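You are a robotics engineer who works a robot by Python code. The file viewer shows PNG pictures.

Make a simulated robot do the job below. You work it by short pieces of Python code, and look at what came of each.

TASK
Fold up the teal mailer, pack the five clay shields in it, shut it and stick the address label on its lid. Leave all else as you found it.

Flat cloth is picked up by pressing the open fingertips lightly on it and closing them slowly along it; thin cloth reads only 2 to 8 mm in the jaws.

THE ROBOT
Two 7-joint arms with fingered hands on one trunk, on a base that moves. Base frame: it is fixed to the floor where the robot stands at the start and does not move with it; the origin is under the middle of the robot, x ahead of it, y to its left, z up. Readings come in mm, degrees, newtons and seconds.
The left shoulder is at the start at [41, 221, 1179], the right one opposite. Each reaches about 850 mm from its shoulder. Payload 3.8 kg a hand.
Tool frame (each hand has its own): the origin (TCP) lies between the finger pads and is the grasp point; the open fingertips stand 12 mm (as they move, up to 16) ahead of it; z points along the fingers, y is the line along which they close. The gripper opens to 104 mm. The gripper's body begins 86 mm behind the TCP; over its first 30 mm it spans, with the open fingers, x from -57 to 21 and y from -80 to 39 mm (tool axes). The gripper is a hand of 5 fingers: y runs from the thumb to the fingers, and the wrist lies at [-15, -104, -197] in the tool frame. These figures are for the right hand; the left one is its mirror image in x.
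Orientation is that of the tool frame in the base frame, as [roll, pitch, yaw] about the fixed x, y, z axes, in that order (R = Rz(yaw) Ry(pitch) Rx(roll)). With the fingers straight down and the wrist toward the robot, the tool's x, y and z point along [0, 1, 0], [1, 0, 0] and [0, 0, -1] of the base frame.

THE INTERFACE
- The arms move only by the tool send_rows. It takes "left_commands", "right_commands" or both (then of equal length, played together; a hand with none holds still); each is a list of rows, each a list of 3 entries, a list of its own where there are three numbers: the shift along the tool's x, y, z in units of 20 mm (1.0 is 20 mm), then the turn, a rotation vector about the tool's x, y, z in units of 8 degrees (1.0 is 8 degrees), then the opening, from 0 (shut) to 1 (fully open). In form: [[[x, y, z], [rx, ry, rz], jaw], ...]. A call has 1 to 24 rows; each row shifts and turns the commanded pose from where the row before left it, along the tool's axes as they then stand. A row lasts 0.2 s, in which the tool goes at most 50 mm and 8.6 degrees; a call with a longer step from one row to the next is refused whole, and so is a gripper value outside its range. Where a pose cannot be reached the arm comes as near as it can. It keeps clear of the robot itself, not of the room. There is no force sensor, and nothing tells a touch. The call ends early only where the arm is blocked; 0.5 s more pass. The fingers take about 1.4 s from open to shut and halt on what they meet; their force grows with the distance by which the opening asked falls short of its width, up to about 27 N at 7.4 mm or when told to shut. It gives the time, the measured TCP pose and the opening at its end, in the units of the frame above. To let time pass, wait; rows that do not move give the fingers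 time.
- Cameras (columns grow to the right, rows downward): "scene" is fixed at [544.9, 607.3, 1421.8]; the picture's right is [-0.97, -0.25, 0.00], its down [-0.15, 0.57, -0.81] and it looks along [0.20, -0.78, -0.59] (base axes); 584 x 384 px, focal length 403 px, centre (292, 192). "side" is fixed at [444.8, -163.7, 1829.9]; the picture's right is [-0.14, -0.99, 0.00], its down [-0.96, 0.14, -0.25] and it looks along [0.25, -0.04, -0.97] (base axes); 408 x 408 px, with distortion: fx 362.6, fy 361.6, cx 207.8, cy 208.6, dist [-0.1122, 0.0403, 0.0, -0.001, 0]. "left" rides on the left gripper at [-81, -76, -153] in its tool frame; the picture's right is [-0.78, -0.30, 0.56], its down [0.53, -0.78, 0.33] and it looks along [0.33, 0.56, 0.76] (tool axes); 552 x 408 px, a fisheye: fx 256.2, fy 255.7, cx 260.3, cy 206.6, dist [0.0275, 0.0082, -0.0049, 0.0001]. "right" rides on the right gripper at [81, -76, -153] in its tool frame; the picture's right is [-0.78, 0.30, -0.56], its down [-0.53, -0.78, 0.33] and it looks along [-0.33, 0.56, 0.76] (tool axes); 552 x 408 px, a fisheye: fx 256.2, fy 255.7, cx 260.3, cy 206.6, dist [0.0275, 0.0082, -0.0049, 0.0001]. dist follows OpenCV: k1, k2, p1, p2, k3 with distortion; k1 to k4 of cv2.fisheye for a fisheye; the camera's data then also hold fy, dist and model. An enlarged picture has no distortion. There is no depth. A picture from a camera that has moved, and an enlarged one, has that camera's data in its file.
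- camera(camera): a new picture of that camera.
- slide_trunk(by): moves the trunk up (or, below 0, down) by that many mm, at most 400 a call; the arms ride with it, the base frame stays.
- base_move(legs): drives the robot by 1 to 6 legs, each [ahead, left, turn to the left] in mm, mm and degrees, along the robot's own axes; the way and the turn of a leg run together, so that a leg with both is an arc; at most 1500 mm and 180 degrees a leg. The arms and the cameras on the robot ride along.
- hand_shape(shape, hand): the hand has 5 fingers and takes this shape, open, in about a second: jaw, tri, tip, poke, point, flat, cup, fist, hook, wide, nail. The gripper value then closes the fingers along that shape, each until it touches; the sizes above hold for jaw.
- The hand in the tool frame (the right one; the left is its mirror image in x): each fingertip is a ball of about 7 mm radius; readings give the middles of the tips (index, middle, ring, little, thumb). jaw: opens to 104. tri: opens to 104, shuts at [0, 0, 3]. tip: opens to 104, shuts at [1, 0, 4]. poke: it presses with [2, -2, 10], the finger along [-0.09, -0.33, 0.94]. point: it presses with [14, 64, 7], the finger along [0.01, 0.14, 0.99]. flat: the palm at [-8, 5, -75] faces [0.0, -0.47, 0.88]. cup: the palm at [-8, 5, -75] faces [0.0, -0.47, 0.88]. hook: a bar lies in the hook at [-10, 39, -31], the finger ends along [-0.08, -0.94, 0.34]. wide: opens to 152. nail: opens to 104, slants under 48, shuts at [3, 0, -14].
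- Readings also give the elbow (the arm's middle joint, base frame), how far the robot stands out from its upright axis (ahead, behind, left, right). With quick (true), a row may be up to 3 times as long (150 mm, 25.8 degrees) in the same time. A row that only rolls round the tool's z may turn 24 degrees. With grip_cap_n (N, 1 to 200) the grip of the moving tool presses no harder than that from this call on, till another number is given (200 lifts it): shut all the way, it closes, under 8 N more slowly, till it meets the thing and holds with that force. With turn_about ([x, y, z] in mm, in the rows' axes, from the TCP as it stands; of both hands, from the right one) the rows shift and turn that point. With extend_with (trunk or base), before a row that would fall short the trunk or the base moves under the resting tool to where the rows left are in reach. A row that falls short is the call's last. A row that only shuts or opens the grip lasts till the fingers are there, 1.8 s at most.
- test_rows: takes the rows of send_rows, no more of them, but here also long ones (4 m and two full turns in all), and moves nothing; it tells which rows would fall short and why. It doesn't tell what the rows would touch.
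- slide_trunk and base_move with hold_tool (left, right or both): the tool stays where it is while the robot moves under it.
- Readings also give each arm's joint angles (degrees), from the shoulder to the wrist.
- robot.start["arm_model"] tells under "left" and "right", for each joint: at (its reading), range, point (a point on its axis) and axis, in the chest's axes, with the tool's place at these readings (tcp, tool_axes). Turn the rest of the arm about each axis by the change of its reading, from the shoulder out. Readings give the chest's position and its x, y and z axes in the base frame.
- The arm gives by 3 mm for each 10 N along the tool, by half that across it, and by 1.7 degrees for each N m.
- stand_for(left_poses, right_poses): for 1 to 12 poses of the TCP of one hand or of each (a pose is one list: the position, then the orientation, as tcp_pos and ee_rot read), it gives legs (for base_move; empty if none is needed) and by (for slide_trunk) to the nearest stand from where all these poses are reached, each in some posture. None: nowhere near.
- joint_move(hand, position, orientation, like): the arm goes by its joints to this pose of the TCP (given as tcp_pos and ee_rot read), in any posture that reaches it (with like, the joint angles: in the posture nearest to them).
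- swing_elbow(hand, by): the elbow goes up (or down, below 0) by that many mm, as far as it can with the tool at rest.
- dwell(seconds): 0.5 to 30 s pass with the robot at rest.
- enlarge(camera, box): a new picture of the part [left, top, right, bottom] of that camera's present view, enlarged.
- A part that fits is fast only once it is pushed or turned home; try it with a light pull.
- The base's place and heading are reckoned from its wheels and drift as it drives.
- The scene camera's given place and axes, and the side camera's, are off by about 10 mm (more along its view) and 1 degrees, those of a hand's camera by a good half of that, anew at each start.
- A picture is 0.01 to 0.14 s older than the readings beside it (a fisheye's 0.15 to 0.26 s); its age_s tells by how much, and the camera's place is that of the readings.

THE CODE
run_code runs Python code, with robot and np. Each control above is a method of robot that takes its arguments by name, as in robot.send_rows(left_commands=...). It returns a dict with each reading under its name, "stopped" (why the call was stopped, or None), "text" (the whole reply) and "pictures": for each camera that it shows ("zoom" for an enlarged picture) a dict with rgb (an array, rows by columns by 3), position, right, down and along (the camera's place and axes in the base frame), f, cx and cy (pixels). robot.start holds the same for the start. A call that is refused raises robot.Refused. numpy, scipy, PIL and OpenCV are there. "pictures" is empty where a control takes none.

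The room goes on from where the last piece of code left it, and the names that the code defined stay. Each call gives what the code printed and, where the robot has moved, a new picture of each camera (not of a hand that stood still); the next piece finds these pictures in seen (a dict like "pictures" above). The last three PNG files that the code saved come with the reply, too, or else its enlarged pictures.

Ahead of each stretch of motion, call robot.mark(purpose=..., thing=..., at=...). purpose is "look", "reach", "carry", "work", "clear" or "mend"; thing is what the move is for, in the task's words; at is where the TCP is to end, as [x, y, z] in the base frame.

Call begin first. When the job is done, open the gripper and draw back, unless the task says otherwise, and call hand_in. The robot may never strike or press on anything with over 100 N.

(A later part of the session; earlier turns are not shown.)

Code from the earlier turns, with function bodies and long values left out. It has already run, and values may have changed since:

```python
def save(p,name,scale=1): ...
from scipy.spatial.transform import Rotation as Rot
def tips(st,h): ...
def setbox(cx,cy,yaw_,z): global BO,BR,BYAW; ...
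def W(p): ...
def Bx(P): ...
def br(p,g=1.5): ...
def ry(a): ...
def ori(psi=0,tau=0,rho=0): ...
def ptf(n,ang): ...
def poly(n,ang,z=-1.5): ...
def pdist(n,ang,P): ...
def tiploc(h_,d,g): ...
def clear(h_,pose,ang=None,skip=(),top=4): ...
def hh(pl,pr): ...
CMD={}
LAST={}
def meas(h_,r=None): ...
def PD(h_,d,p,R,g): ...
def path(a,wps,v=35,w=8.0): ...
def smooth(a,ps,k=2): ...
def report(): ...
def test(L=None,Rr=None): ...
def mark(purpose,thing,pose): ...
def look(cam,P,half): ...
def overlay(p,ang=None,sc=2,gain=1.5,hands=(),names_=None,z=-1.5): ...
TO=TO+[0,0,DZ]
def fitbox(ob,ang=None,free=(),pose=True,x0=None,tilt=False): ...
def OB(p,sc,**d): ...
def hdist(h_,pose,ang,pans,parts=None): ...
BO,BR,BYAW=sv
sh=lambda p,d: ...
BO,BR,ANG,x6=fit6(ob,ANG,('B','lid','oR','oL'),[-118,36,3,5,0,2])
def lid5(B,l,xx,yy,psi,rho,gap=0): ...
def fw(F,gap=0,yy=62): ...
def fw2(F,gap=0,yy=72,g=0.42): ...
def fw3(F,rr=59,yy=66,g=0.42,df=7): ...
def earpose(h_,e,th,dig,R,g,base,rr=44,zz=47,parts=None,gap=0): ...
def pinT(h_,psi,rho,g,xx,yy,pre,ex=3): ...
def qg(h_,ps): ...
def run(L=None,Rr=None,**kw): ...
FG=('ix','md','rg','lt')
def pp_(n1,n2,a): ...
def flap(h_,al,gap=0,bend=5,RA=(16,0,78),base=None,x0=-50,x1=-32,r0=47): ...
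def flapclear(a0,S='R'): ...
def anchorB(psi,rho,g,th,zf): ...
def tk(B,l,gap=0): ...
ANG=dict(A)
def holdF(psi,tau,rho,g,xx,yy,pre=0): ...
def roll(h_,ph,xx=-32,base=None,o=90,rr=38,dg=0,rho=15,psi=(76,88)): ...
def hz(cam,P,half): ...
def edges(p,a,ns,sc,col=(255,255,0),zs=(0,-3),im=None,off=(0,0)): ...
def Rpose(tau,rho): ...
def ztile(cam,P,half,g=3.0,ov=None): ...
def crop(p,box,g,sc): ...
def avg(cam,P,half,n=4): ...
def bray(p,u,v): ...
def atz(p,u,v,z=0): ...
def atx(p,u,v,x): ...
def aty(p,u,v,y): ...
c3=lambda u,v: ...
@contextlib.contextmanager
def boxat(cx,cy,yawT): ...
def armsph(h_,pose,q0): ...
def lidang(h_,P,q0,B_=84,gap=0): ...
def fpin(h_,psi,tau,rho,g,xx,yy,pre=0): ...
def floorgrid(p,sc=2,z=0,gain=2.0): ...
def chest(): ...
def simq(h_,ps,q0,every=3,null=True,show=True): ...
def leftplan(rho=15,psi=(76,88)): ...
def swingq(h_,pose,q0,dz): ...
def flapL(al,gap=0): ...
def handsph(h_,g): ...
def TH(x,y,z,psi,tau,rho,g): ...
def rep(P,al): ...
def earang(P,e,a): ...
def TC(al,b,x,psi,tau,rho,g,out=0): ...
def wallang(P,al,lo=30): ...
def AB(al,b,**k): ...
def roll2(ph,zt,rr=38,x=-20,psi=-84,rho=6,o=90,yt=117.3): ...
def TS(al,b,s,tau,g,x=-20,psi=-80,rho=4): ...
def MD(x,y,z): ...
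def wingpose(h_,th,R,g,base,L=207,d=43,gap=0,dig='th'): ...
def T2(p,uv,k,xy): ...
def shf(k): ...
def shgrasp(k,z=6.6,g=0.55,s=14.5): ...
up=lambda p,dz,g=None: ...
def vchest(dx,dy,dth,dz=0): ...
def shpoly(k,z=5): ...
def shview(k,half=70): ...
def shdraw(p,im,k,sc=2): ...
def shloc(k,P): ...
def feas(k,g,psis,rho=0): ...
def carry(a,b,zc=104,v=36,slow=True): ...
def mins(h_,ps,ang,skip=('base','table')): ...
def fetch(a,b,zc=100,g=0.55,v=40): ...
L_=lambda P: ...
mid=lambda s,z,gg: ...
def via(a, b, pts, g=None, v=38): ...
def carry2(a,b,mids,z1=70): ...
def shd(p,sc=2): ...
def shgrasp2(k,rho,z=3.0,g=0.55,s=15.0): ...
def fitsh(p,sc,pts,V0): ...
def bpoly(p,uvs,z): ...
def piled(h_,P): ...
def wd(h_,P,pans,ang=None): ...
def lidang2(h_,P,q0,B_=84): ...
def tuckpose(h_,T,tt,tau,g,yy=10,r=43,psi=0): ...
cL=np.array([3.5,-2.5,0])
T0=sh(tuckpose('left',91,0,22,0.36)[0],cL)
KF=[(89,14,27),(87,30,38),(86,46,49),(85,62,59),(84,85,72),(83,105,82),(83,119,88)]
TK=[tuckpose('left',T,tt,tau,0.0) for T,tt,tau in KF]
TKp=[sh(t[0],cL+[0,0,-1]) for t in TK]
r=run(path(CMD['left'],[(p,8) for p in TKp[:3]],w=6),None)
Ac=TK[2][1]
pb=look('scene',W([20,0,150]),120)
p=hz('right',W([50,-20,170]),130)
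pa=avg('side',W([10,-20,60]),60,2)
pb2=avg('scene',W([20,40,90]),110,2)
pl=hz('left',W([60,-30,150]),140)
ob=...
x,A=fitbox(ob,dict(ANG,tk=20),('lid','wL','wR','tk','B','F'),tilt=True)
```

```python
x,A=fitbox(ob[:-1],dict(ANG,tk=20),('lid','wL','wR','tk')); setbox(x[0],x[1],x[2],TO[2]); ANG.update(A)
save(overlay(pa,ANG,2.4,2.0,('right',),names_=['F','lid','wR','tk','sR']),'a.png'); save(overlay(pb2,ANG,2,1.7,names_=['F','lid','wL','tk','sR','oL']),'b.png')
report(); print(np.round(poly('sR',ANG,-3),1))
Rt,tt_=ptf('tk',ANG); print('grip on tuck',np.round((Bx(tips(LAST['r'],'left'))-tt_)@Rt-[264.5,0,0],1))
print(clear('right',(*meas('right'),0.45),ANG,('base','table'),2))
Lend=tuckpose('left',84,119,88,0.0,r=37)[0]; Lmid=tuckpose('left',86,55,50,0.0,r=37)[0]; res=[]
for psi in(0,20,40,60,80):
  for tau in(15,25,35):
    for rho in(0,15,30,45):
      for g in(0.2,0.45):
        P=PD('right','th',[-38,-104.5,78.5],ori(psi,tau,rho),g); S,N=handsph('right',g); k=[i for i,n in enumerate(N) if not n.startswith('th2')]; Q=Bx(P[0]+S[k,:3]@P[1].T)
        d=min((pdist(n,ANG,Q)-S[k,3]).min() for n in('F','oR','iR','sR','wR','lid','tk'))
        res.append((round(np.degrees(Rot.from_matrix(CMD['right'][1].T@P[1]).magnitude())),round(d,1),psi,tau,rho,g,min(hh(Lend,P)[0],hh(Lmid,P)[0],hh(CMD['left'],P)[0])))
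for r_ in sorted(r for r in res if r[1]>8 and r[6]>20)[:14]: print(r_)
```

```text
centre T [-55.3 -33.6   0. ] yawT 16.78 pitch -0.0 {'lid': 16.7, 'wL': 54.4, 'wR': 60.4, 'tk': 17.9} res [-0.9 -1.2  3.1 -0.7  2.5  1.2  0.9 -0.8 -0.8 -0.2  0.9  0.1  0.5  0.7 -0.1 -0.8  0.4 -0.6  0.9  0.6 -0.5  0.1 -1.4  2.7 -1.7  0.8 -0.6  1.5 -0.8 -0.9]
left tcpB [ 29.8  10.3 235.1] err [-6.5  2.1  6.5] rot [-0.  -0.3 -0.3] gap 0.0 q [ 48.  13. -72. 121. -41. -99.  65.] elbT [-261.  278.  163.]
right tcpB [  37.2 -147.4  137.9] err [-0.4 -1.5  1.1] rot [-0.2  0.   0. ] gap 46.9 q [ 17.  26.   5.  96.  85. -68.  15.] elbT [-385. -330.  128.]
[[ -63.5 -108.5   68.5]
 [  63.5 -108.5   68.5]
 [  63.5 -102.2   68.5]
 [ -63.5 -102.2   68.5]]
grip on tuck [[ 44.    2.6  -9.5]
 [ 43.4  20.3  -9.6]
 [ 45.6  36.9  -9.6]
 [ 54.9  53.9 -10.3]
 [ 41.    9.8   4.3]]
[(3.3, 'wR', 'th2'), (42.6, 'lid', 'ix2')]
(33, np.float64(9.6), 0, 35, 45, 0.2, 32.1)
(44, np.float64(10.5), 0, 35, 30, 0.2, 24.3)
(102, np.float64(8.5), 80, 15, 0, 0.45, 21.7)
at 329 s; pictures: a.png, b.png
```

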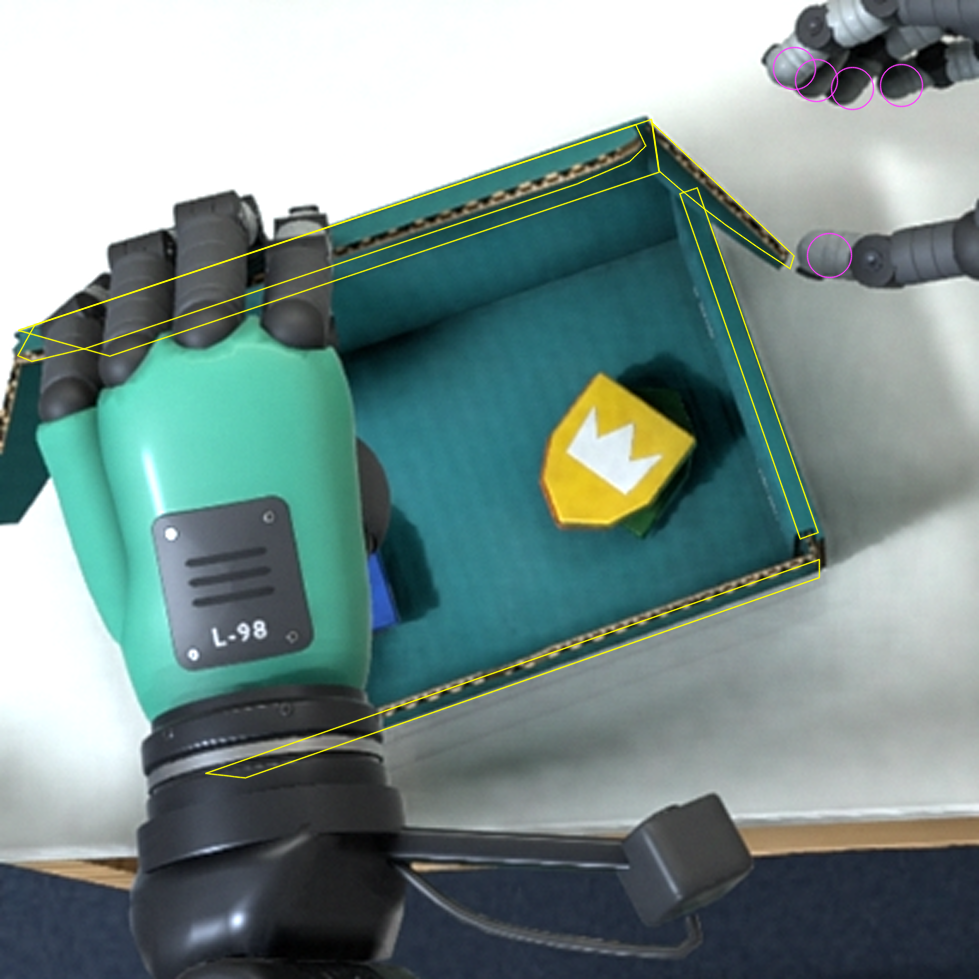

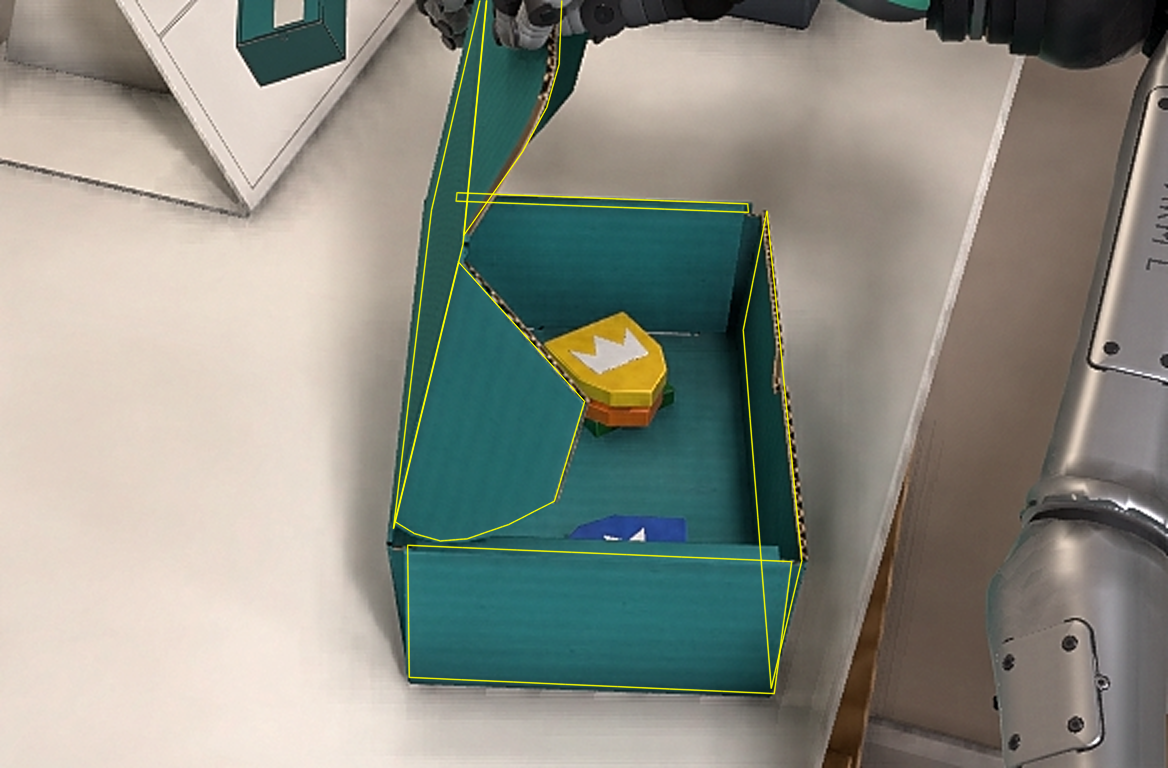

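```python
cR=np.array([0.5,1.5,-1.0]); PinR=sh(PD('right','th',[-40,-105.5,76.5],ori(0,35,38),0.2),cR); Bp=Bx(PinR[0]); a=CMD['right']; print(Bp)
ps=via(a,PinR,[([22,-170,134],0.15,24),([-25,-150,118],0.7,28),([Bp[0]-2,Bp[1]-5,Bp[2]+22],1,26),([Bp[0],Bp[1],Bp[2]+6],1,12)])
ps=[(p[0],p[1],0.45 if i<1 else 0.2) for i,p in enumerate(ps)]; Rp=smooth(a,ps,1)
for p in Rp: print(np.round(Bx(p[0])),clear('right',(p[0],p[1],0.3),ANG,('base','table'),2),hh(CMD['left'],p))
o=simq('right',Rp,LAST['r']['right_joint angles'],2)
assert mins('right',Rp[:-1],ANG)[0][0][0]>7
mark('mend','teal mailer: hold it down on its right wall',PinR); r=run(None,Rp+[Rp[-1]]); print(np.round(Bx(tips(r,'right')),1))
P=W([-40,-105,72]); q1=look('scene',P,40); save(overlay(q1,ANG,2,1.8,('right',),names_=['sR']),'a.png',0.8)
p=hz('right',P,70); save(overlay(p,ANG,1.5,1.8,('right',),names_=['sR']),'b.png')
q2=look('side',P,34); save(overlay(q2,ANG,2,2,('right',),names_=['sR']),'c.png')
```

```text
[ -26.2 -111.9   85.6]
[  30. -158.  135.] [(15.0, 'wR', 'th2'), (51.4, 'lid', 'ix2')] (166.8, 'cam', 'cam')
[  20. -165.  133.] [(24.0, 'wR', 'th2'), (60.8, 'lid', 'ix2')] (158.3, 'cam', 'cam')
[   6. -163.  129.] [(29.4, 'wR', 'th2'), (64.3, 'lid', 'ix2')] (134.3, 'cam', 'cam')
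[  -9. -157.  123.] [(22.6, 'wR', 'ix2'), (54.2, 'oR', 'th2')] (105.0, 'cam', 'cam')
[ -21. -148.  118.] [(16.0, 'wR', 'ix2'), (42.7, 'oR', 'th2')] (79.0, 'cam', 'cam')
[ -27. -133.  113.] [(10.2, 'wR', 'ix2'), (29.7, 'oR', 'th2')] (54.9, 'cam', 'cam')
[ -28. -120.  107.] [(6.4, 'wR', 'ix1'), (19.5, 'oR', 'th2')] (40.9, 'cam', 'cam')
[ -27. -114.  100.] [(6.3, 'wR', 'ix1'), (11.7, 'sR', 'th2')] (40.0, 'cam', 'cam')
[ -26. -112.   92.] [(3.7, 'iR', 'th2'), (3.7, 'sR', 'th2')] (43.5, 'cam', 'cam')
0 [  30. -158.  135.] [ 15.  28.   6.  97.  86. -66.  13.] dq 2 e 0 elb [-396. -339.  127.]
2 [   6. -163.  129.] [  5.  29.  10. 107.  83. -59.  10.] dq 6 e 0 elb [-439. -347.  123.]
4 [ -21. -148.  118.] [ -8.  26.  12. 120.  74. -48.   6.] dq 6 e 0 elb [-500. -335.  118.]
6 [ -28. -120.  107.] [-15.  22.   9. 127.  62. -38.   4.] dq 6 e 0 elb [-535. -313.  115.]
8 [ -26. -112.   92.] [-16.  22.   6. 126.  60. -33.   3.] dq 2 e 0 elb [-541. -313.  116.]
left tcpB [ 28.6  12.9 234.7] err [-7.6  4.7  6.1] rot [-0.3 -0.2 -0.2] gap 0.0 q [  48.   13.  -72.  121.  -42. -100.   66.] elbT [-261.  278.  163.]
right tcpB [ -28.3 -112.5   93.8] err [-2.1 -0.6  2.2] rot [-0.  0. -0.] gap 19.4 q [-16.  15.   9. 126.  60. -40.  -3.] elbT [-541. -278.  102.]
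[[ -11.2 -112.9  102.8]
 [ -11.  -126.2   92.8]
 [ -13.5 -140.    85. ]
 [ -19.1 -158.6   85.2]
 [ -40.8 -104.5   84.3]]
at 331 s; pictures: scene, right, side, a.png, b.png, c.png
```

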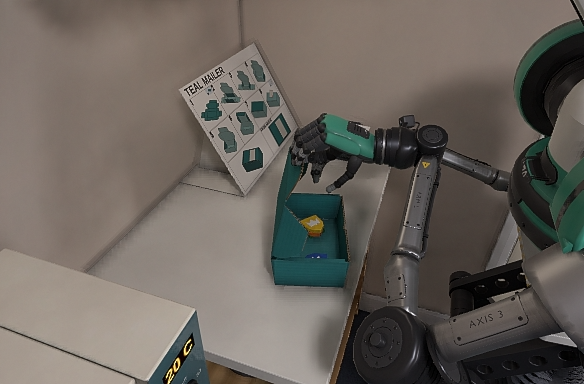

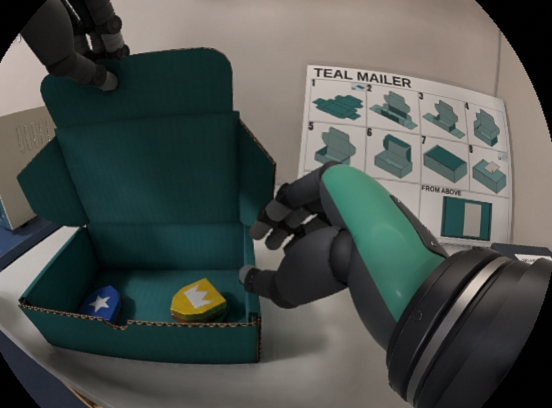

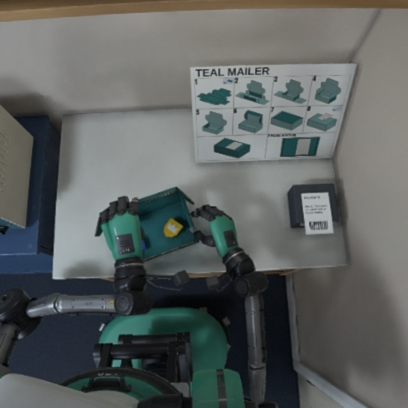

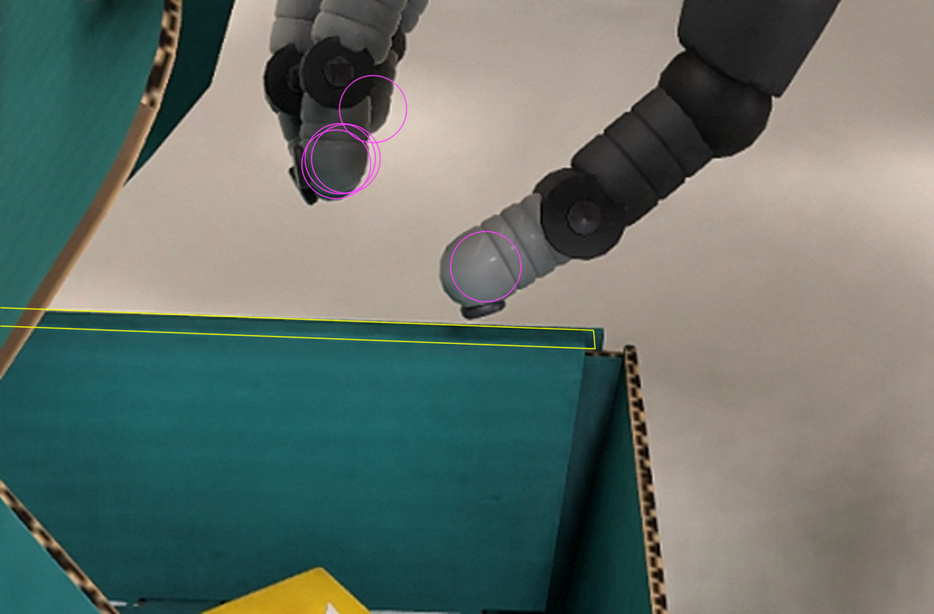

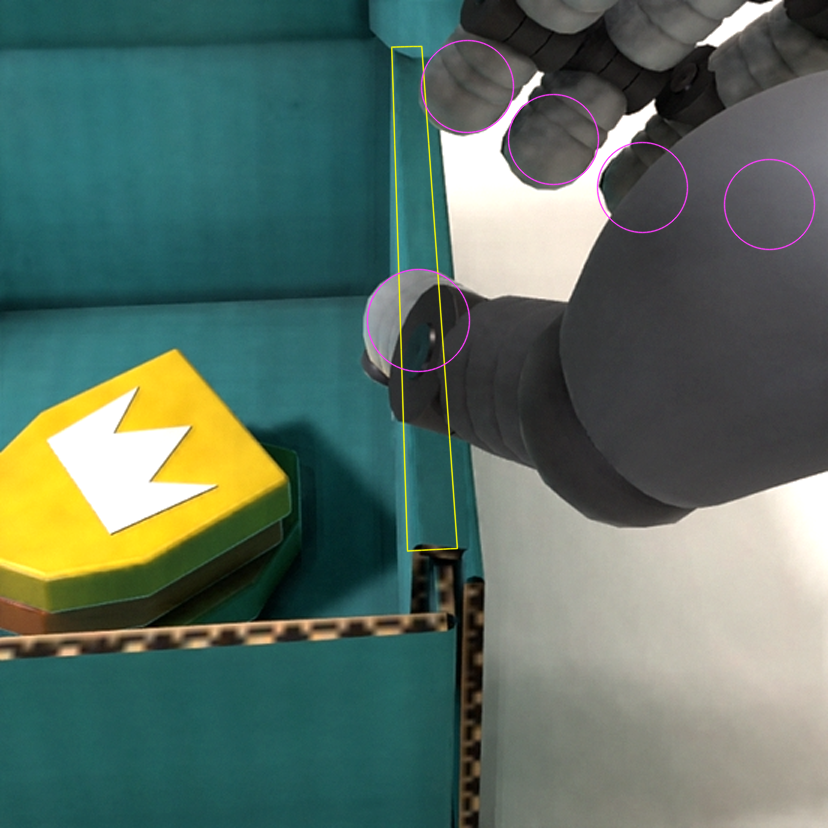

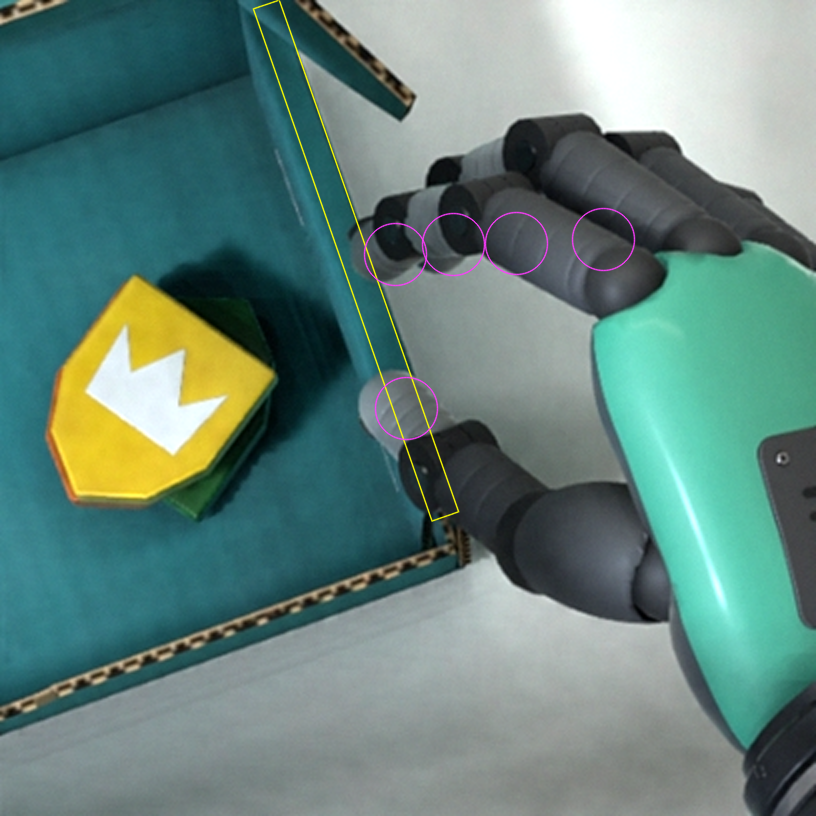

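```python
c=CMD['right']; r=run(None,[sh(c,[0,-1.8,-5]),sh(c,[0,-1.8,-9]),sh(c,[0,-1.8,-11.5])]); print(np.round(Bx(tips(r,'right')),1))
e=(meas('right')[0]-CMD['right'][0])[2]; assert 3.8<e<9
cL=np.array([4.5,-2.5,-2.5])
KF=[(96,31,46,-6),(91,46,51,-2),(88,62,59,0),(86,85,72,0),(85,105,82,0),(85,119,88,0)]
TK=[tuckpose('left',T,tt,tau,0.0,yy=11.5,r=42.5,psi=psi) for T,tt,tau,psi in KF]; TKp=[sh(t[0],cL) for t in TK]
print(np.round(Bx(CMD['left'][0])),[np.round(Bx(p[0])).tolist() for p in TKp],[hh(p,CMD['right']) for p in TKp])
mark('work','teal mailer: fold the tuck flap',TKp[-1]); r=run(path(CMD['left'],[(p,6) for p in TKp[:3]],w=6),None); Ac=TK[2][1]
pb=look('scene',W([20,0,130]),120); save(overlay(pb,Ac,2,1.6,names_=['F','lid','wL','tk','oL']),'b.png')
p=hz('right',W([40,0,130]),150); save(overlay(p,Ac,1.5,2,names_=['F','lid','wR','tk']),'c.png')
```

```text
left tcpB [ 28.4  12.6 234.5] err [-7.8  4.4  5.9] rot [-0.3 -0.2 -0.2] gap 0.0 q [ 48.  13. -72. 121. -42. -99.  66.] elbT [-261.  278.  163.]
right tcpB [ -28.5 -114.8   84.3] err [-2.4 -1.1  4.2] rot [0.1 0.  0.1] gap 20.9 q [-16.  15.   9. 125.  62. -38.  -5.] elbT [-544. -279.  104.]
[[ -11.5 -115.1   93.3]
 [ -11.2 -128.4   83.2]
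 [ -13.7 -142.3   75.5]
 [ -19.3 -160.8   75.6]
 [ -40.  -106.2   76.9]]
[ 36.   8. 229.] [[37.0, 9.0, 229.0], [42.0, 9.0, 224.0], [43.0, 9.0, 216.0], [42.0, 9.0, 201.0], [45.0, 9.0, 186.0], [48.0, 9.0, 175.0]] [(58.2, 'cam', 'cam'), (41.2, 'cam', 'cam'), (18.1, 'cam', 'cam'), (19.1, 'cam', 'cam'), (30.8, 'cam', 'th0'), (28.3, 'cam', 'th0')]
left tcpB [ 35.4   9.4 223.3] err [-7.8  0.4  7.2] rot [-0.4 -0.5 -0.8] gap 0.0 q [  49.    9.  -79.  111.  -55. -104.   73.] elbT [-259.  261.  165.]
right tcpB [ -27.4 -115.2   84.8] err [-1.2 -1.5  4.7] rot [ 0.2 -0.3  0. ] gap 20.6 q [-16.  15.   9. 125.  62. -38.  -5.] elbT [-540. -277.  106.]
at 334 s; pictures: scene, right, left, side, b.png, c.png
```

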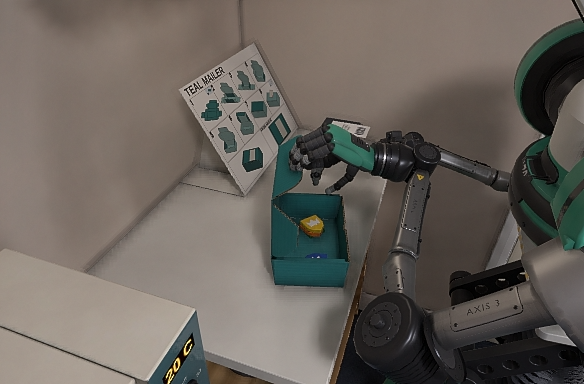

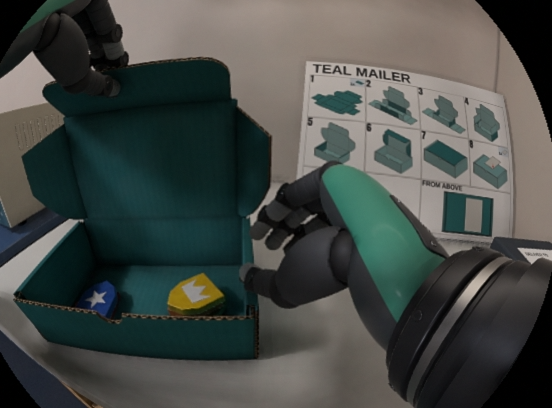

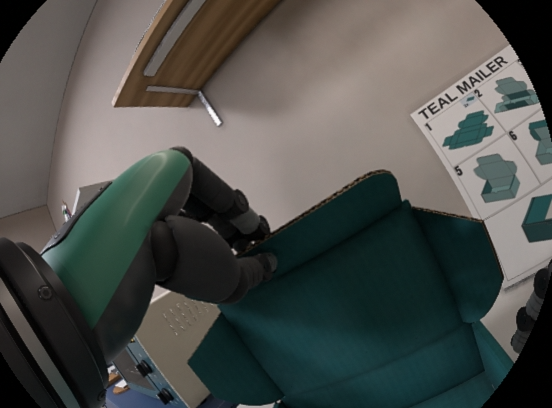

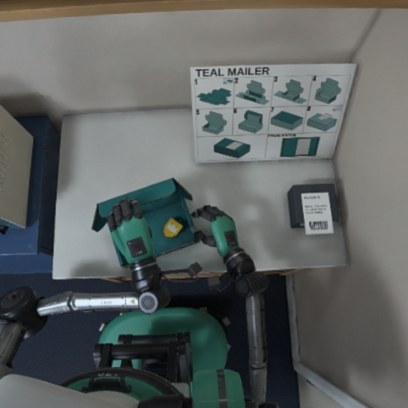

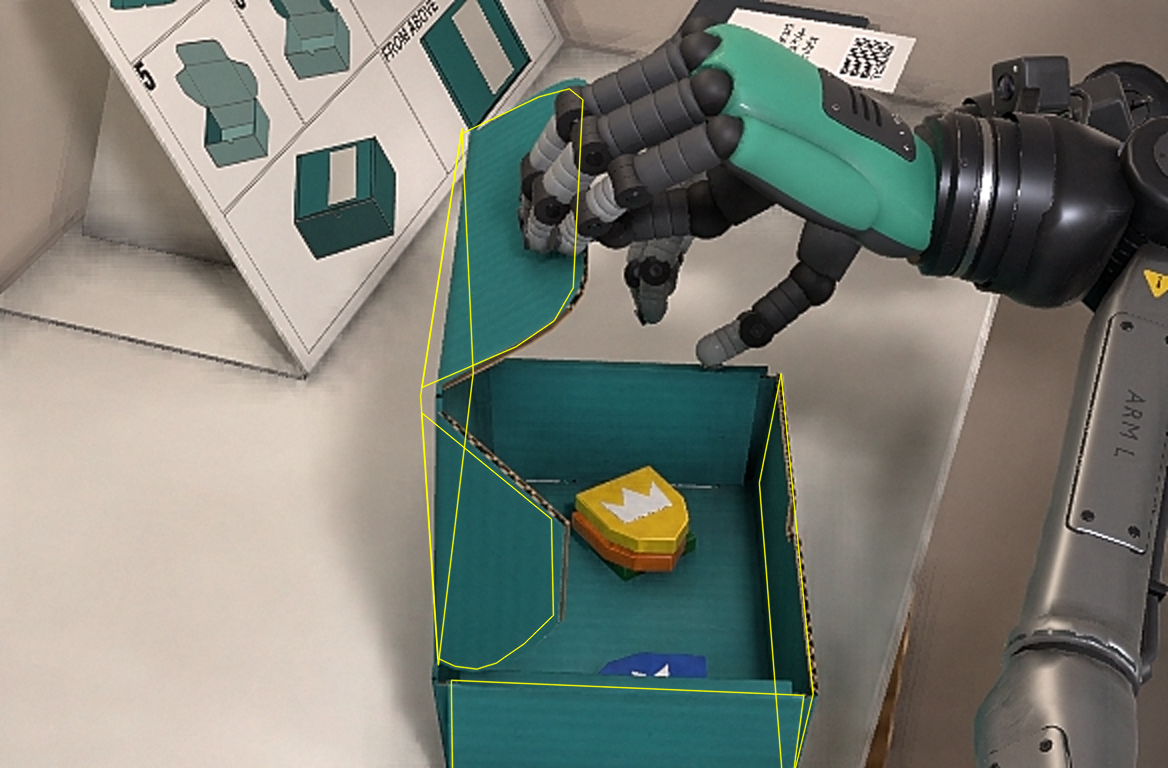

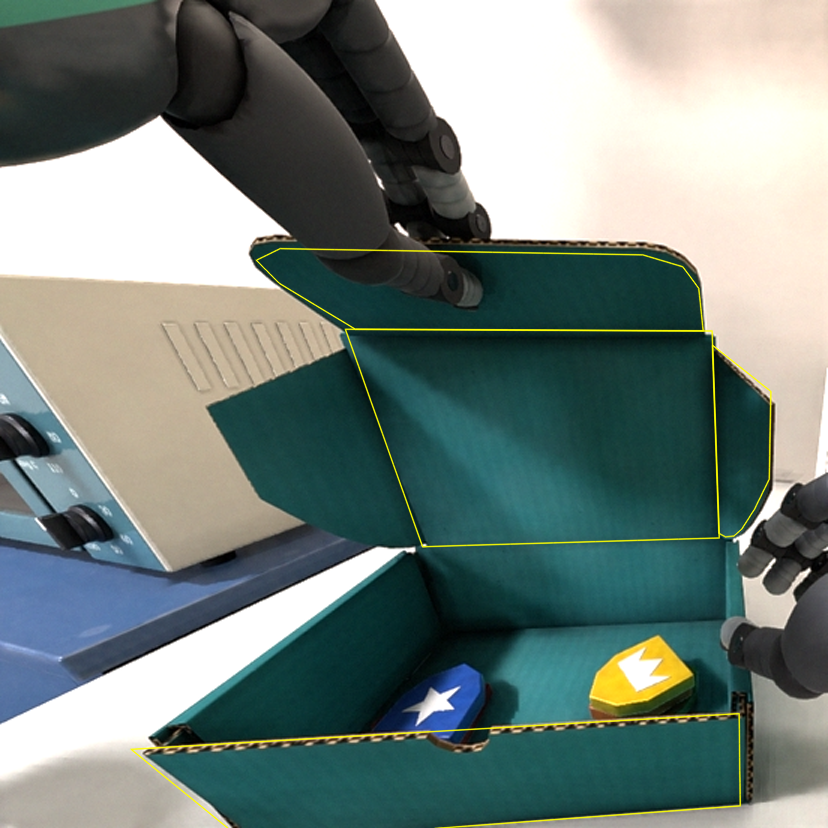

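```python
cL=np.array([6.5,-1.5,-4.5])
KF=[(88,74,66,-3),(87,90,75,-4),(86,105,82,-4),(86,120,88,-3)]
TK=[tuckpose('left',T,tt,tau,0.0,yy=11,r=42.5,psi=psi) for T,tt,tau,psi in KF]; TKp=[sh(t[0],cL) for t in TK]
Rm=(*meas('right'),0.2); print([hh(t[0],Rm) for t in TK],[clear('left',t[0],t[1],('base','table','tk'),1) for t in TK])
r=run(path(CMD['left'],[(p,6) for p in TKp],w=6),None); Ac=TK[-1][1]
pb=look('scene',W([20,0,130]),120); save(overlay(pb,Ac,2,1.6,names_=['F','lid','wL','tk','oL']),'b.png')
p=hz('right',W([40,0,130]),150); save(overlay(p,Ac,1.5,2,names_=['F','lid','wR','tk']),'c.png')
```

```text
[(9.9, 'cam', 'cam'), (29.0, 'cam', 'cam'), (50.0, 'cam', 'th0'), (43.9, 'cam', 'th0')] [[(32.8, 'lid', 'md2')], [(31.9, 'lid', 'md2')], [(30.8, 'lid', 'md2')], [(27.5, 'lid', 'md2')]]
left tcpB [ 40.9  11.7 179.1] err [-7.   2.1  6.8] rot [-0.  -0.8 -0.1] gap 0.0 q [  46.   12.  -90.   90.  -85. -100.   94.] elbT [-276.  272.  151.]
right tcpB [ -27.  -115.1   86.6] err [-0.8 -1.4  6.5] rot [ 0.2 -0.3 -0.1] gap 20.3 q [-16.  15.   9. 125.  62. -38.  -5.] elbT [-541. -278.  103.]
at 336 s; pictures: scene, left, side, b.png, c.png
```

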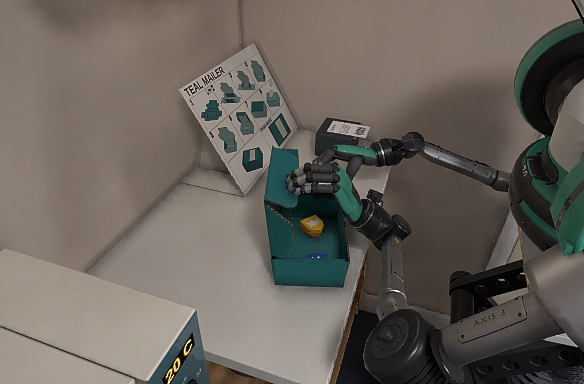

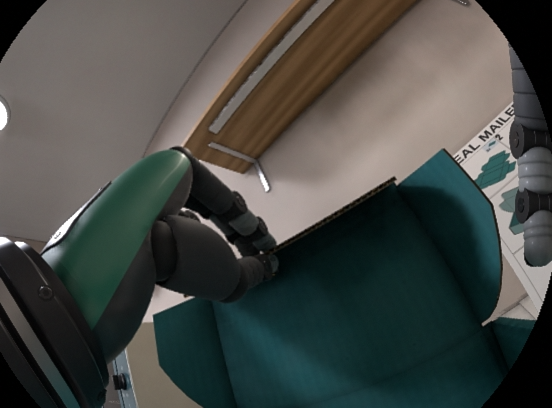

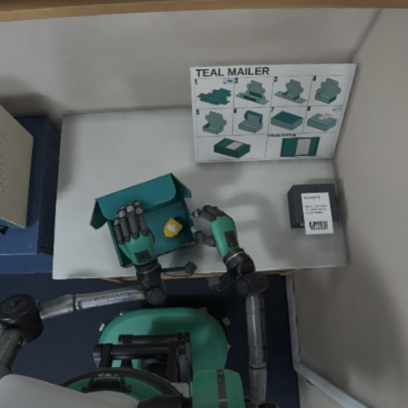

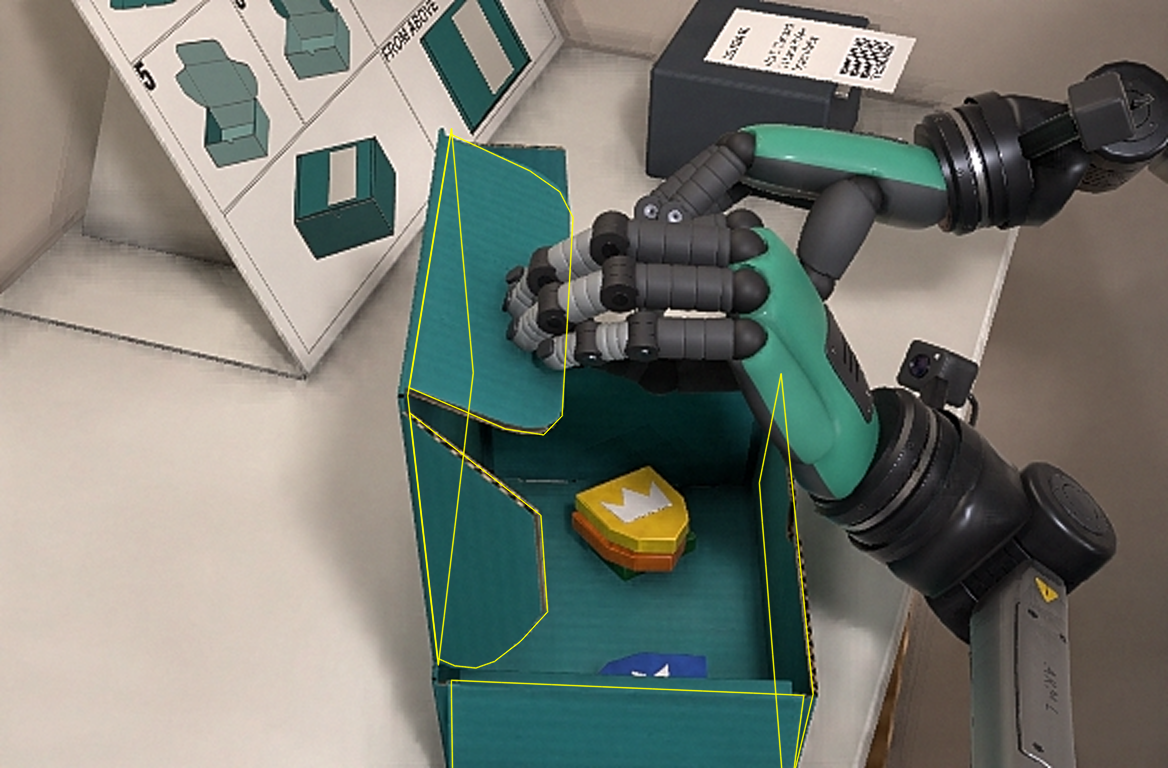

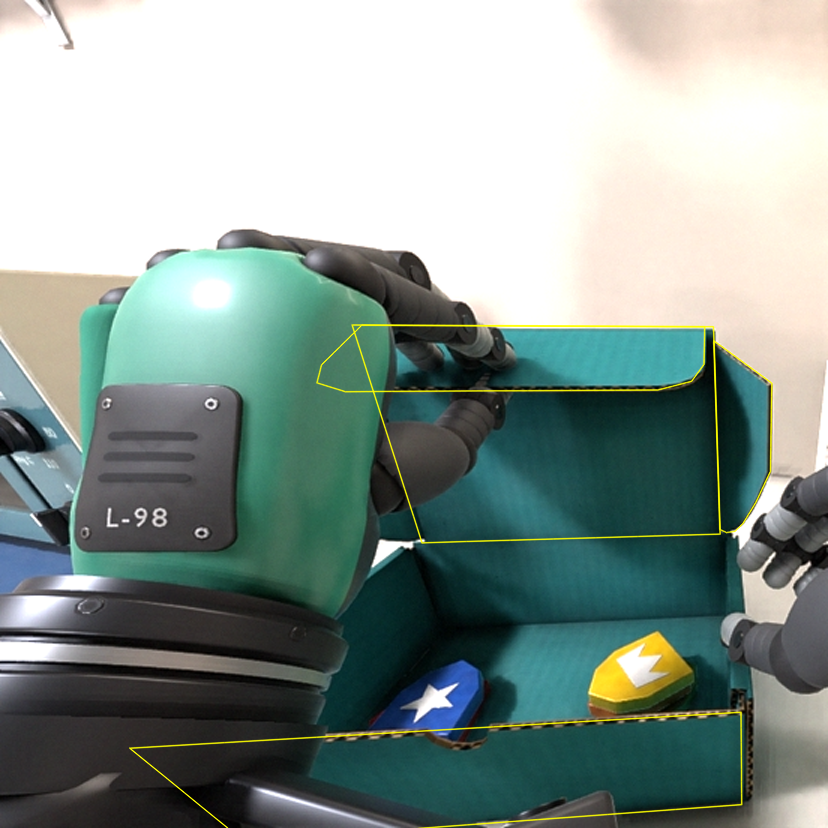

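```python
A0=dict(ANG,lid=5,wL=55,wR=60,tk=58)
def wpose(h_,T,th,g,L=214,d=40,gap=0,psi=12,k=0.7,T0=89):
    s=1 if h_=='left' else -1; a=dict(A0,lid=T-A0['B']); R=ry(-k*(T-T0))@ori(-s*psi,0,-s*66)
    P,a=wingpose(h_,th,R,g,a,L=L,d=d,gap=gap); a['wL']=a['wR']=th; return P,a
for g in(0.36,0.4,0.44):
  for T,th in((89,58),(89,80),(89,103),(110,103),(125,103),(138,103),(145,100)):
    P,a=wpose('right',T,th,g,k=1.0); print(g,T,th,np.round(Bx(P[0])),'fing-lid',round(hdist('right',P,a,['lid'],FG),1),np.round(Bx(P[0]+P[1]@tiploc('right','ix',g))),clear('right',P,a,('base','table','wR','lid'),2))
g=0.4
for h_ in('right','left'):
    o=simq(h_,[wpose(h_,T,th,g,k=1.0)[0] for T,th in((89,58),(89,103),(110,103),(125,103),(138,103))],[15,25,0,100,80,-60,20],1)
```

```text
0.36 89 58 [  72. -123.  147.] fing-lid 16.8 [  96. -113.  151.] [(44.3, 'tk', 'ix2'), (58.3, 'oR', 'rg2')]
0.36 89 80 [  64. -110.  147.] fing-lid 3.8 [ 88. -99. 151.] [(36.6, 'tk', 'ix2'), (51.8, 'oR', 'rg2')]
0.36 89 103 [ 61. -94. 147.] fing-lid 0.7 [ 85. -83. 151.] [(31.7, 'tk', 'ix1'), (46.0, 'oR', 'lt2')]
0.36 110 103 [ 32. -94. 137.] fing-lid 0.7 [ 53. -83. 149.] [(31.7, 'tk', 'ix1'), (43.7, 'oR', 'lt2')]
0.36 125 103 [ 15. -94. 124.] fing-lid 0.7 [ 32. -83. 141.] [(31.7, 'tk', 'ix1'), (31.9, 'iR', 'th2')]
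0.36 138 103 [  3. -94. 109.] fing-lid 0.7 [ 16. -83. 129.] [(13.2, 'iR', 'th2'), (13.2, 'sR', 'th2')]
0.36 145 100 [ -2. -96. 100.] fing-lid 0.8 [  8. -86. 122.] [(2.2, 'iR', 'th2'), (2.2, 'sR', 'th2')]
0.4 89 58 [  74. -123.  147.] fing-lid 19.8 [ 100. -112.  151.] [(45.6, 'tk', 'ix2'), (59.8, 'B', 'rg2')]
0.4 89 80 [  66. -110.  147.] fing-lid 7.7 [ 92. -99. 151.] [(38.1, 'tk', 'ix2'), (53.4, 'B', 'rg2')]
0.4 89 103 [ 63. -94. 147.] fing-lid 4.8 [ 89. -83. 151.] [(33.7, 'tk', 'ix1'), (47.6, 'B', 'lt2')]
0.4 110 103 [ 34. -94. 138.] fing-lid 4.8 [ 57. -83. 151.] [(33.7, 'tk', 'ix1'), (45.6, 'oR', 'lt2')]
0.4 125 103 [ 17. -94. 125.] fing-lid 4.8 [ 35. -83. 143.] [(31.9, 'iR', 'th2'), (31.9, 'sR', 'th2')]
0.4 138 103 [  5. -94. 110.] fing-lid 4.8 [ 18. -83. 132.] [(13.2, 'iR', 'th2'), (13.2, 'sR', 'th2')]
0.4 145 100 [ -0. -96. 102.] fing-lid 4.8 [ 11. -85. 125.] [(2.2, 'iR', 'th2'), (2.2, 'sR', 'th2')]
0.44 89 58 [  76. -122.  147.] fing-lid 23.0 [ 104. -111.  151.] [(47.2, 'tk', 'ix2'), (61.4, 'B', 'rg2')]
0.44 89 80 [  68. -109.  147.] fing-lid 11.8 [ 96. -98. 151.] [(39.8, 'tk', 'ix2'), (54.8, 'B', 'rg2')]
0.44 89 103 [ 65. -93. 147.] fing-lid 8.8 [ 93. -82. 151.] [(35.9, 'tk', 'ix1'), (49.3, 'B', 'lt2')]
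0.44 110 103 [ 36. -93. 138.] fing-lid 8.8 [ 61. -82. 152.] [(35.9, 'tk', 'ix1'), (47.7, 'oR', 'lt2')]
0.44 125 103 [ 18. -93. 126.] fing-lid 8.8 [ 38. -82. 146.] [(31.9, 'iR', 'th2'), (31.9, 'sR', 'th2')]
0.44 138 103 [  6. -93. 112.] fing-lid 8.8 [ 21. -82. 136.] [(13.2, 'iR', 'th2'), (13.2, 'sR', 'th2')]
0.44 145 100 [  1. -95. 103.] fing-lid 8.8 [ 13. -84. 129.] [(2.2, 'iR', 'th2'), (2.2, 'sR', 'th2')]
0 [  74. -123.  147.] [ 44.  26. -12.  64.  98. -85.  -3.] dq 36 e 0 elb [-278. -321.  185.]
1 [ 63. -94. 147.] [ 39.  27. -14.  73.  99. -80.   1.] dq 9 e 0 elb [-296. -326.  171.]
2 [ 34. -94. 138.] [ 27.  26.  -5.  82. 105. -76. -20.] dq 21 e 0 elb [-343. -325.  140.]
3 [ 17. -94. 125.] [ 21.  22.   0.  83. 109. -77. -38.] dq 18 e 0 elb [-367. -310.  122.]
4 [  5. -94. 110.] [ 18.  18.   4.  80. 113. -81. -54.] dq 16 e 0 elb [-378. -294.  111.]
0 [ 74. 123. 147.] [  4.  24.  -4. 119.  62. -51.  40.] dq 20 e 0 elb [-441.  358.  107.]
1 [ 63.  94. 147.] [  6.  22.  -9. 120.  56. -50.  45.] dq 6 e 0 elb [-436.  350.  104.]
2 [ 34.  94. 138.] [ -5.  26. -12. 125.  57. -29.  24.] dq 20 e 0 elb [-484.  366.  110.]
3 [ 17.  94. 125.] [ -6.  37. -21. 124.  66.  -7.   6.] dq 22 e 0 elb [-487.  411.  136.]
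4 [  5.  94. 110.] [  4.  52. -41. 120.  65.  17.   3.] dq 25 e 0 elb [-446.  459.  178.]
at 336 s; pictures: none, as the robot has not moved
```

```python
def wpose(h_,T,th,g,L=214,d=40,gap=0,psi=12,rho=60,r0=-10,k=0.7,T0=89):
    s=1 if h_=='left' else -1; a=dict(A0,lid=T-A0['B']); R=ry(-k*(T-T0)-r0)@ori(-s*psi,0,-s*rho)
    P,a=wingpose(h_,th,R,g,a,L=L,d=d,gap=gap); a['wL']=a['wR']=th; return P,a
seq=((89,58),(89,103),(105,103),(120,103),(130,103),(138,103))
for psi,rho,r0,k in((14,55,-12,0.7),(20,50,-15,0.7),(20,50,-20,0.6),(14,45,-15,0.7)):
    g=0.38; print(psi,rho,r0,k)
    Ps=[wpose('left',T,th,g,psi=psi,rho=rho,r0=r0,k=k) for T,th in seq]
    print([round(hdist('left',P,a,['lid'],FG),1) for P,a in Ps],[clear('left',P,a,('base','table','wL','lid'),1)[0] for P,a in Ps],[round(hdist('left',P,a,['wL'],('th0','th1','palm')),1) for P,a in Ps])
    o=simq('left',[P for P,a in Ps],[5,25,0,115,65,-60,40],5)
    Ps=[wpose('right',T,th,g,psi=psi-6,rho=rho,r0=r0,k=k) for T,th in seq]; print([round(hdist('right',P,a,['lid'],FG),1) for P,a in Ps]); o=simq('right',[P for P,a in Ps],[35,25,0,80,90,-70,0],5)
```

```text
14 55 -12 0.7
[np.float64(16.3), np.float64(1.6), np.float64(-0.3), np.float64(-2.3), np.float64(-3.8), np.float64(-5.1)] [(50.8, 'oL', 'rg2'), (40.6, 'oL', 'lt2'), (33.5, 'oL', 'lt2'), (27.0, 'oL', 'lt2'), (20.9, 'iL', 'rg2'), (13.0, 'iL', 'th2')] [np.float64(16.7), np.float64(15.0), np.float64(14.8), np.float64(14.7), np.float64(14.6), np.float64(14.5)]
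0 [ 73. 122. 142.] [ 14.  28.  -9. 117.  59. -66.  52.] dq 12 e 0 elb [-397.  376.  123.]
5 [ 11.  93. 100.] [ -7.  32. -19. 129.  31. -29.  41.] dq 7 e 0 elb [-492.  387.  122.]
[np.float64(20.4), np.float64(2.1), np.float64(0.3), np.float64(-1.8), np.float64(-3.3), np.float64(-4.6)]
0 [  73. -125.  141.] [ 47.  29. -19.  70.  89. -84.  10.] dq 19 e 0 elb [-275. -336.  198.]
5 [ 12. -96. 100.] [ 15.  30.  -4.  94. 100. -64. -23.] dq 8 e 0 elb [-398. -345.  129.]
20 50 -15 0.7
[np.float64(11.7), np.float64(-0.6), np.float64(-2.2), np.float64(-4.4), np.float64(-6.0), np.float64(-7.4)] [(47.9, 'B', 'rg2'), (35.5, 'tk', 'th0'), (32.7, 'oL', 'lt2'), (25.9, 'oL', 'lt2'), (19.9, 'iL', 'rg2'), (13.0, 'iL', 'th2')] [np.float64(16.8), np.float64(13.0), np.float64(12.8), np.float64(12.6), np.float64(12.5), np.float64(12.4)]
0 [ 72. 119. 140.] [ 21.  30. -12. 112.  65. -71.  48.] dq 16 e 0 elb [-370.  383.  136.]
5 [11. 90. 99.] [  0.  35. -22. 129.  33. -37.  42.] dq 6 e 0 elb [-461.  403.  130.]
[np.float64(15.6), np.float64(0.8), np.float64(-1.2), np.float64(-3.5), np.float64(-5.1), np.float64(-6.5)]
0 [  73. -122.  140.] [ 54.  28. -24.  63.  89. -90.   6.] dq 24 e 0 elb [-253. -328.  219.]
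5 [ 12. -93.  99.] [ 20.  36. -11.  95. 100. -64. -21.] dq 7 e 0 elb [-382. -368.  150.]
20 50 -20 0.6
[np.float64(10.9), np.float64(-2.3), np.float64(-5.5), np.float64(-8.0), np.float64(-7.4), np.float64(-8.3)] [(42.9, 'oL', 'rg2'), (34.2, 'oL', 'lt2'), (25.1, 'oL', 'lt2'), (16.8, 'oL', 'lt2'), (10.4, 'oL', 'lt2'), (4.1, 'iL', 'rg2')] [np.float64(17.3), np.float64(12.8), np.float64(12.5), np.float64(12.3), np.float64(12.2), np.float64(12.1)]
0 [ 71. 119. 138.] [ 22.  30. -13. 110.  68. -73.  50.] dq 17 e 0 elb [-364.  383.  138.]
5 [13. 90. 94.] [  5.  37. -23. 127.  41. -43.  47.] dq 5 e 0 elb [-442.  408.  134.]
[np.float64(14.8), np.float64(-1.3), np.float64(-4.6), np.float64(-8.1), np.float64(-6.8), np.float64(-8.7)]
0 [  72. -122.  138.] [ 57.  27. -26.  59.  89. -92.   8.] dq 26 e 0 elb [-244. -323.  228.]
5 [ 13. -93.  94.] [ 26.  40. -18.  92.  99. -66. -11.] dq 6 e 0 elb [-362. -379.  167.]
14 45 -15 0.7
[np.float64(15.3), np.float64(1.1), np.float64(-0.9), np.float64(-3.1), np.float64(-4.7), np.float64(-6.0)] [(52.3, 'oL', 'rg2'), (32.4, 'tk', 'th0'), (32.2, 'tk', 'th0'), (27.7, 'iL', 'rg2'), (21.2, 'sL', 'rg2'), (13.0, 'iL', 'th2')] [np.float64(15.2), np.float64(12.7), np.float64(12.4), np.float64(12.2), np.float64(12.0), np.float64(11.9)]
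0 [ 73. 122. 140.] [ 22.  31. -14. 117.  56. -74.  56.] dq 17 e 0 elb [-366.  387.  140.]
5 [12. 93. 99.] [ -0.  36. -26. 133.  13. -41.  59.] dq 8 e 0 elb [-463.  403.  130.]
[np.float64(19.4), np.float64(1.5), np.float64(-0.5), np.float64(-2.7), np.float64(-4.3), np.float64(-5.7)]
0 [  73. -124.  140.] [ 51.  31. -24.  72.  83. -86.  12.] dq 24 e 0 elb [-265. -341.  213.]
5 [ 12. -95.  99.] [ 14.  39. -10. 102.  95. -55. -15.] dq 8 e 0 elb [-404. -381.  153.]
at 336 s; pictures: none, as the robot has not moved
```

```python
WP={'left':dict(psi=16,rho=58,r0=-3,k=0.7),'right':dict(psi=10,rho=58,r0=-3,k=0.7)}; GW=0.40
for h_ in WP:
    Ps=[wpose(h_,T,th,GW,**WP[h_]) for T,th in seq]; print([round(float(hdist(h_,P,a,['lid'],FG)),1) for P,a in Ps],[np.round(o[0][5]) for o in simq(h_,[P for P,a in Ps],[10,25,-5,115,65,-60,40] if h_=='left' else [40,25,-10,75,90,-80,5],show=False)])
cL=np.array([6.5,-1.5,-4.5])
bk=[sh(tuckpose('left',T,tt,tau,0.0,yy=11,r=42.5,psi=psi)[0],cL) for T,tt,tau,psi in((87,100,80,-6),(88,82,71,-8),(89,64,62,-8))]
L1=path(CMD['left'],[(p,10) for p in bk],w=7); e=L1[-1]; eo=(e[0],e[1],0.32)
PL0=wpose('left',89,55,GW,gap=14,**WP['left'])[0]; PR0=wpose('right',89,60,GW,gap=14,**WP['right'])[0]; BL=Bx(PL0[0]); BRr=Bx(PR0[0]); print(BL,BRr)
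w1=sh(eo,[-34,4,20])
ps=[sh(eo,[-12,1,7]),w1]+via(w1,PL0,[([-18,100,215],0.4,34),([10,175,175],0.8,34),([BL[0]-8,BL[1]+28,BL[2]+4],1,30),(BL,1,16)],g=GW)
L2=smooth(eo,ps,1); print(len(L2),mins('left',L2[1:],A0)); o=simq('left',L1+L2,LAST['r']['left_joint angles'],3)
a=CMD['right']; u1=sh(a,[0,-2,14])
R2=[sh(a,[0,0,6]),u1]+smooth(u1,via(u1,PR0,[([-18,-150,112],0.3,26),([25,-172,132],0.8,28),([BRr[0]-6,BRr[1]-22,BRr[2]],1,26),(BRr,1,14)],g=GW),1)
print(len(R2),mins('right',R2[2:],A0)); o=simq('right',R2,LAST['r']['right_joint angles'],3)
print(min(hh(p,CMD['right']) for p in L1+L2[:3]),min(hh(p,R2[min(i,len(R2)-1)]) for i,p in enumerate(L2)))
test(L1+L2,None)
```

```text
[16.9, 3.6, 3.7, 2.9, 1.8, 0.7] [np.float64(-59.0), np.float64(-57.0), np.float64(-47.0), np.float64(-36.0), np.float64(-27.0), np.float64(-20.0)]
[20.9, 5.4, 5.2, 3.7, 2.6, 1.5] [np.float64(-82.0), np.float64(-78.0), np.float64(-72.0), np.float64(-69.0), np.float64(-69.0), np.float64(-69.0)]
[ 83.6 133.7 145.4] [  80.5 -134.8  145.5]
17 [((3.6, 'tk', 'md2'), 3), ((5.5, 'tk', 'md2'), 2), ((9.5, 'tk', 'md2'), 0), ((9.5, 'tk', 'md2'), 1)]
0 [ 45.  10. 179.] [ 36.  12. -79.  94. -89. -89.  91.] dq 11 e 0 elb [-312.  274.  126.]
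3 [ 40.  10. 200.] [ 23.  10. -64. 108. -84. -74.  78.] dq 5 e 0 elb [-364.  267.  101.]
6 [ 27.  11. 221.] [ 19.   5. -60. 116. -76. -73.  64.] dq 2 e 0 elb [-383.  241.   93.]
9 [ -3.  48. 225.] [ 10.   8. -55. 133. -64. -71.  58.] dq 7 e 0 elb [-429.  261.   85.]
11 [-13.  83. 218.] [  3.  14. -47. 143. -46. -69.  56.] dq 10 e 13 elb [-460.  292.   86.]
12 [-15.  99. 214.] [ -1.  18. -40. 143. -34. -69.  56.] dq 12 e 53 elb [-474.  313.   91.]
13 [-12. 115. 207.] [ -4.  22. -31. 143. -20. -67.  58.] dq 14 e 80 elb [-484.  340.   99.]
14 [ -7. 130. 199.] [ -6.  27. -21. 143.  -4. -64.  59.] dq 16 e 87 elb [-491.  367.  111.]
15 [ -1. 145. 191.] [ -8.  32. -12. 143.  12. -60.  61.] dq 16 e 76 elb [-495.  393.  126.]
16 [  4. 160. 183.] [ -9.  37.  -4. 143.  27. -56.  60.] dq 16 e 49 elb [-497.  417.  142.]
17 [ 14. 170. 175.] [ -9.  41.   0. 143.  41. -51.  58.] dq 14 e 6 elb [-491.  435.  156.]
18 [ 32. 171. 166.] [ -5.  44.  -1. 137.  53. -49.  54.] dq 12 e 0 elb [-474.  445.  164.]
21 [ 80. 148. 147.] [ 11.  43. -11. 118.  71. -48.  46.] dq 4 e 0 elb [-415.  439.  163.]
22 [ 84. 134. 145.] [ 14.  42. -14. 117.  69. -48.  47.] dq 3 e 0 elb [-404.  431.  159.]
13 [((14.0, 'wR', 'th2'), 10), ((16.2, 'wR', 'ix2'), 1), ((17.7, 'wR', 'ix2'), 0), ((18.4, 'wR', 'ix2'), 2)]
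0 [ -26. -114.   86.] [-16.  17.   8. 125.  61. -37.  -3.] dq 2 e 0 elb [-542. -287.  106.]
3 [ -16. -147.  111.] [ -3.  30.  10. 116.  77. -52.   2.] dq 8 e 0 elb [-478. -352.  125.]
6 [  14. -166.  127.] [ 20.  37.  -1.  94.  92. -69.   1.] dq 8 e 0 elb [-383. -377.  157.]
9 [  58. -162.  141.] [ 42.  35. -15.  72.  97. -80.  -1.] dq 7 e 0 elb [-301. -360.  193.]
12 [  80. -135.  145.] [ 48.  32. -22.  66.  99. -79.  -0.] dq 1 e 0 elb [-276. -346.  205.]
(17.7, 'cam', 'cam') (15.7, 'cam', 'cam')
left 23 left hand would fall short: row 12, 13, 14, 15, 16, 17, 18, 19 (row 12: joint 4 at its end (1 is at the shoulder); short by 6.0 mm and 2.0 degrees; another posture of the arm reaches the last pose; with extend_with the robot looks for a place from which the rows are in reach)
left fingertips at the last pose, as now bent (base frame): [[710.0, 94.0, 954.0], [711.0, 102.0, 942.0], [711.0, 114.0, 928.0], [713.0, 132.0, 922.0], [696.0, 98.0, 951.0]]
at 336 s; pictures: scene, side
```

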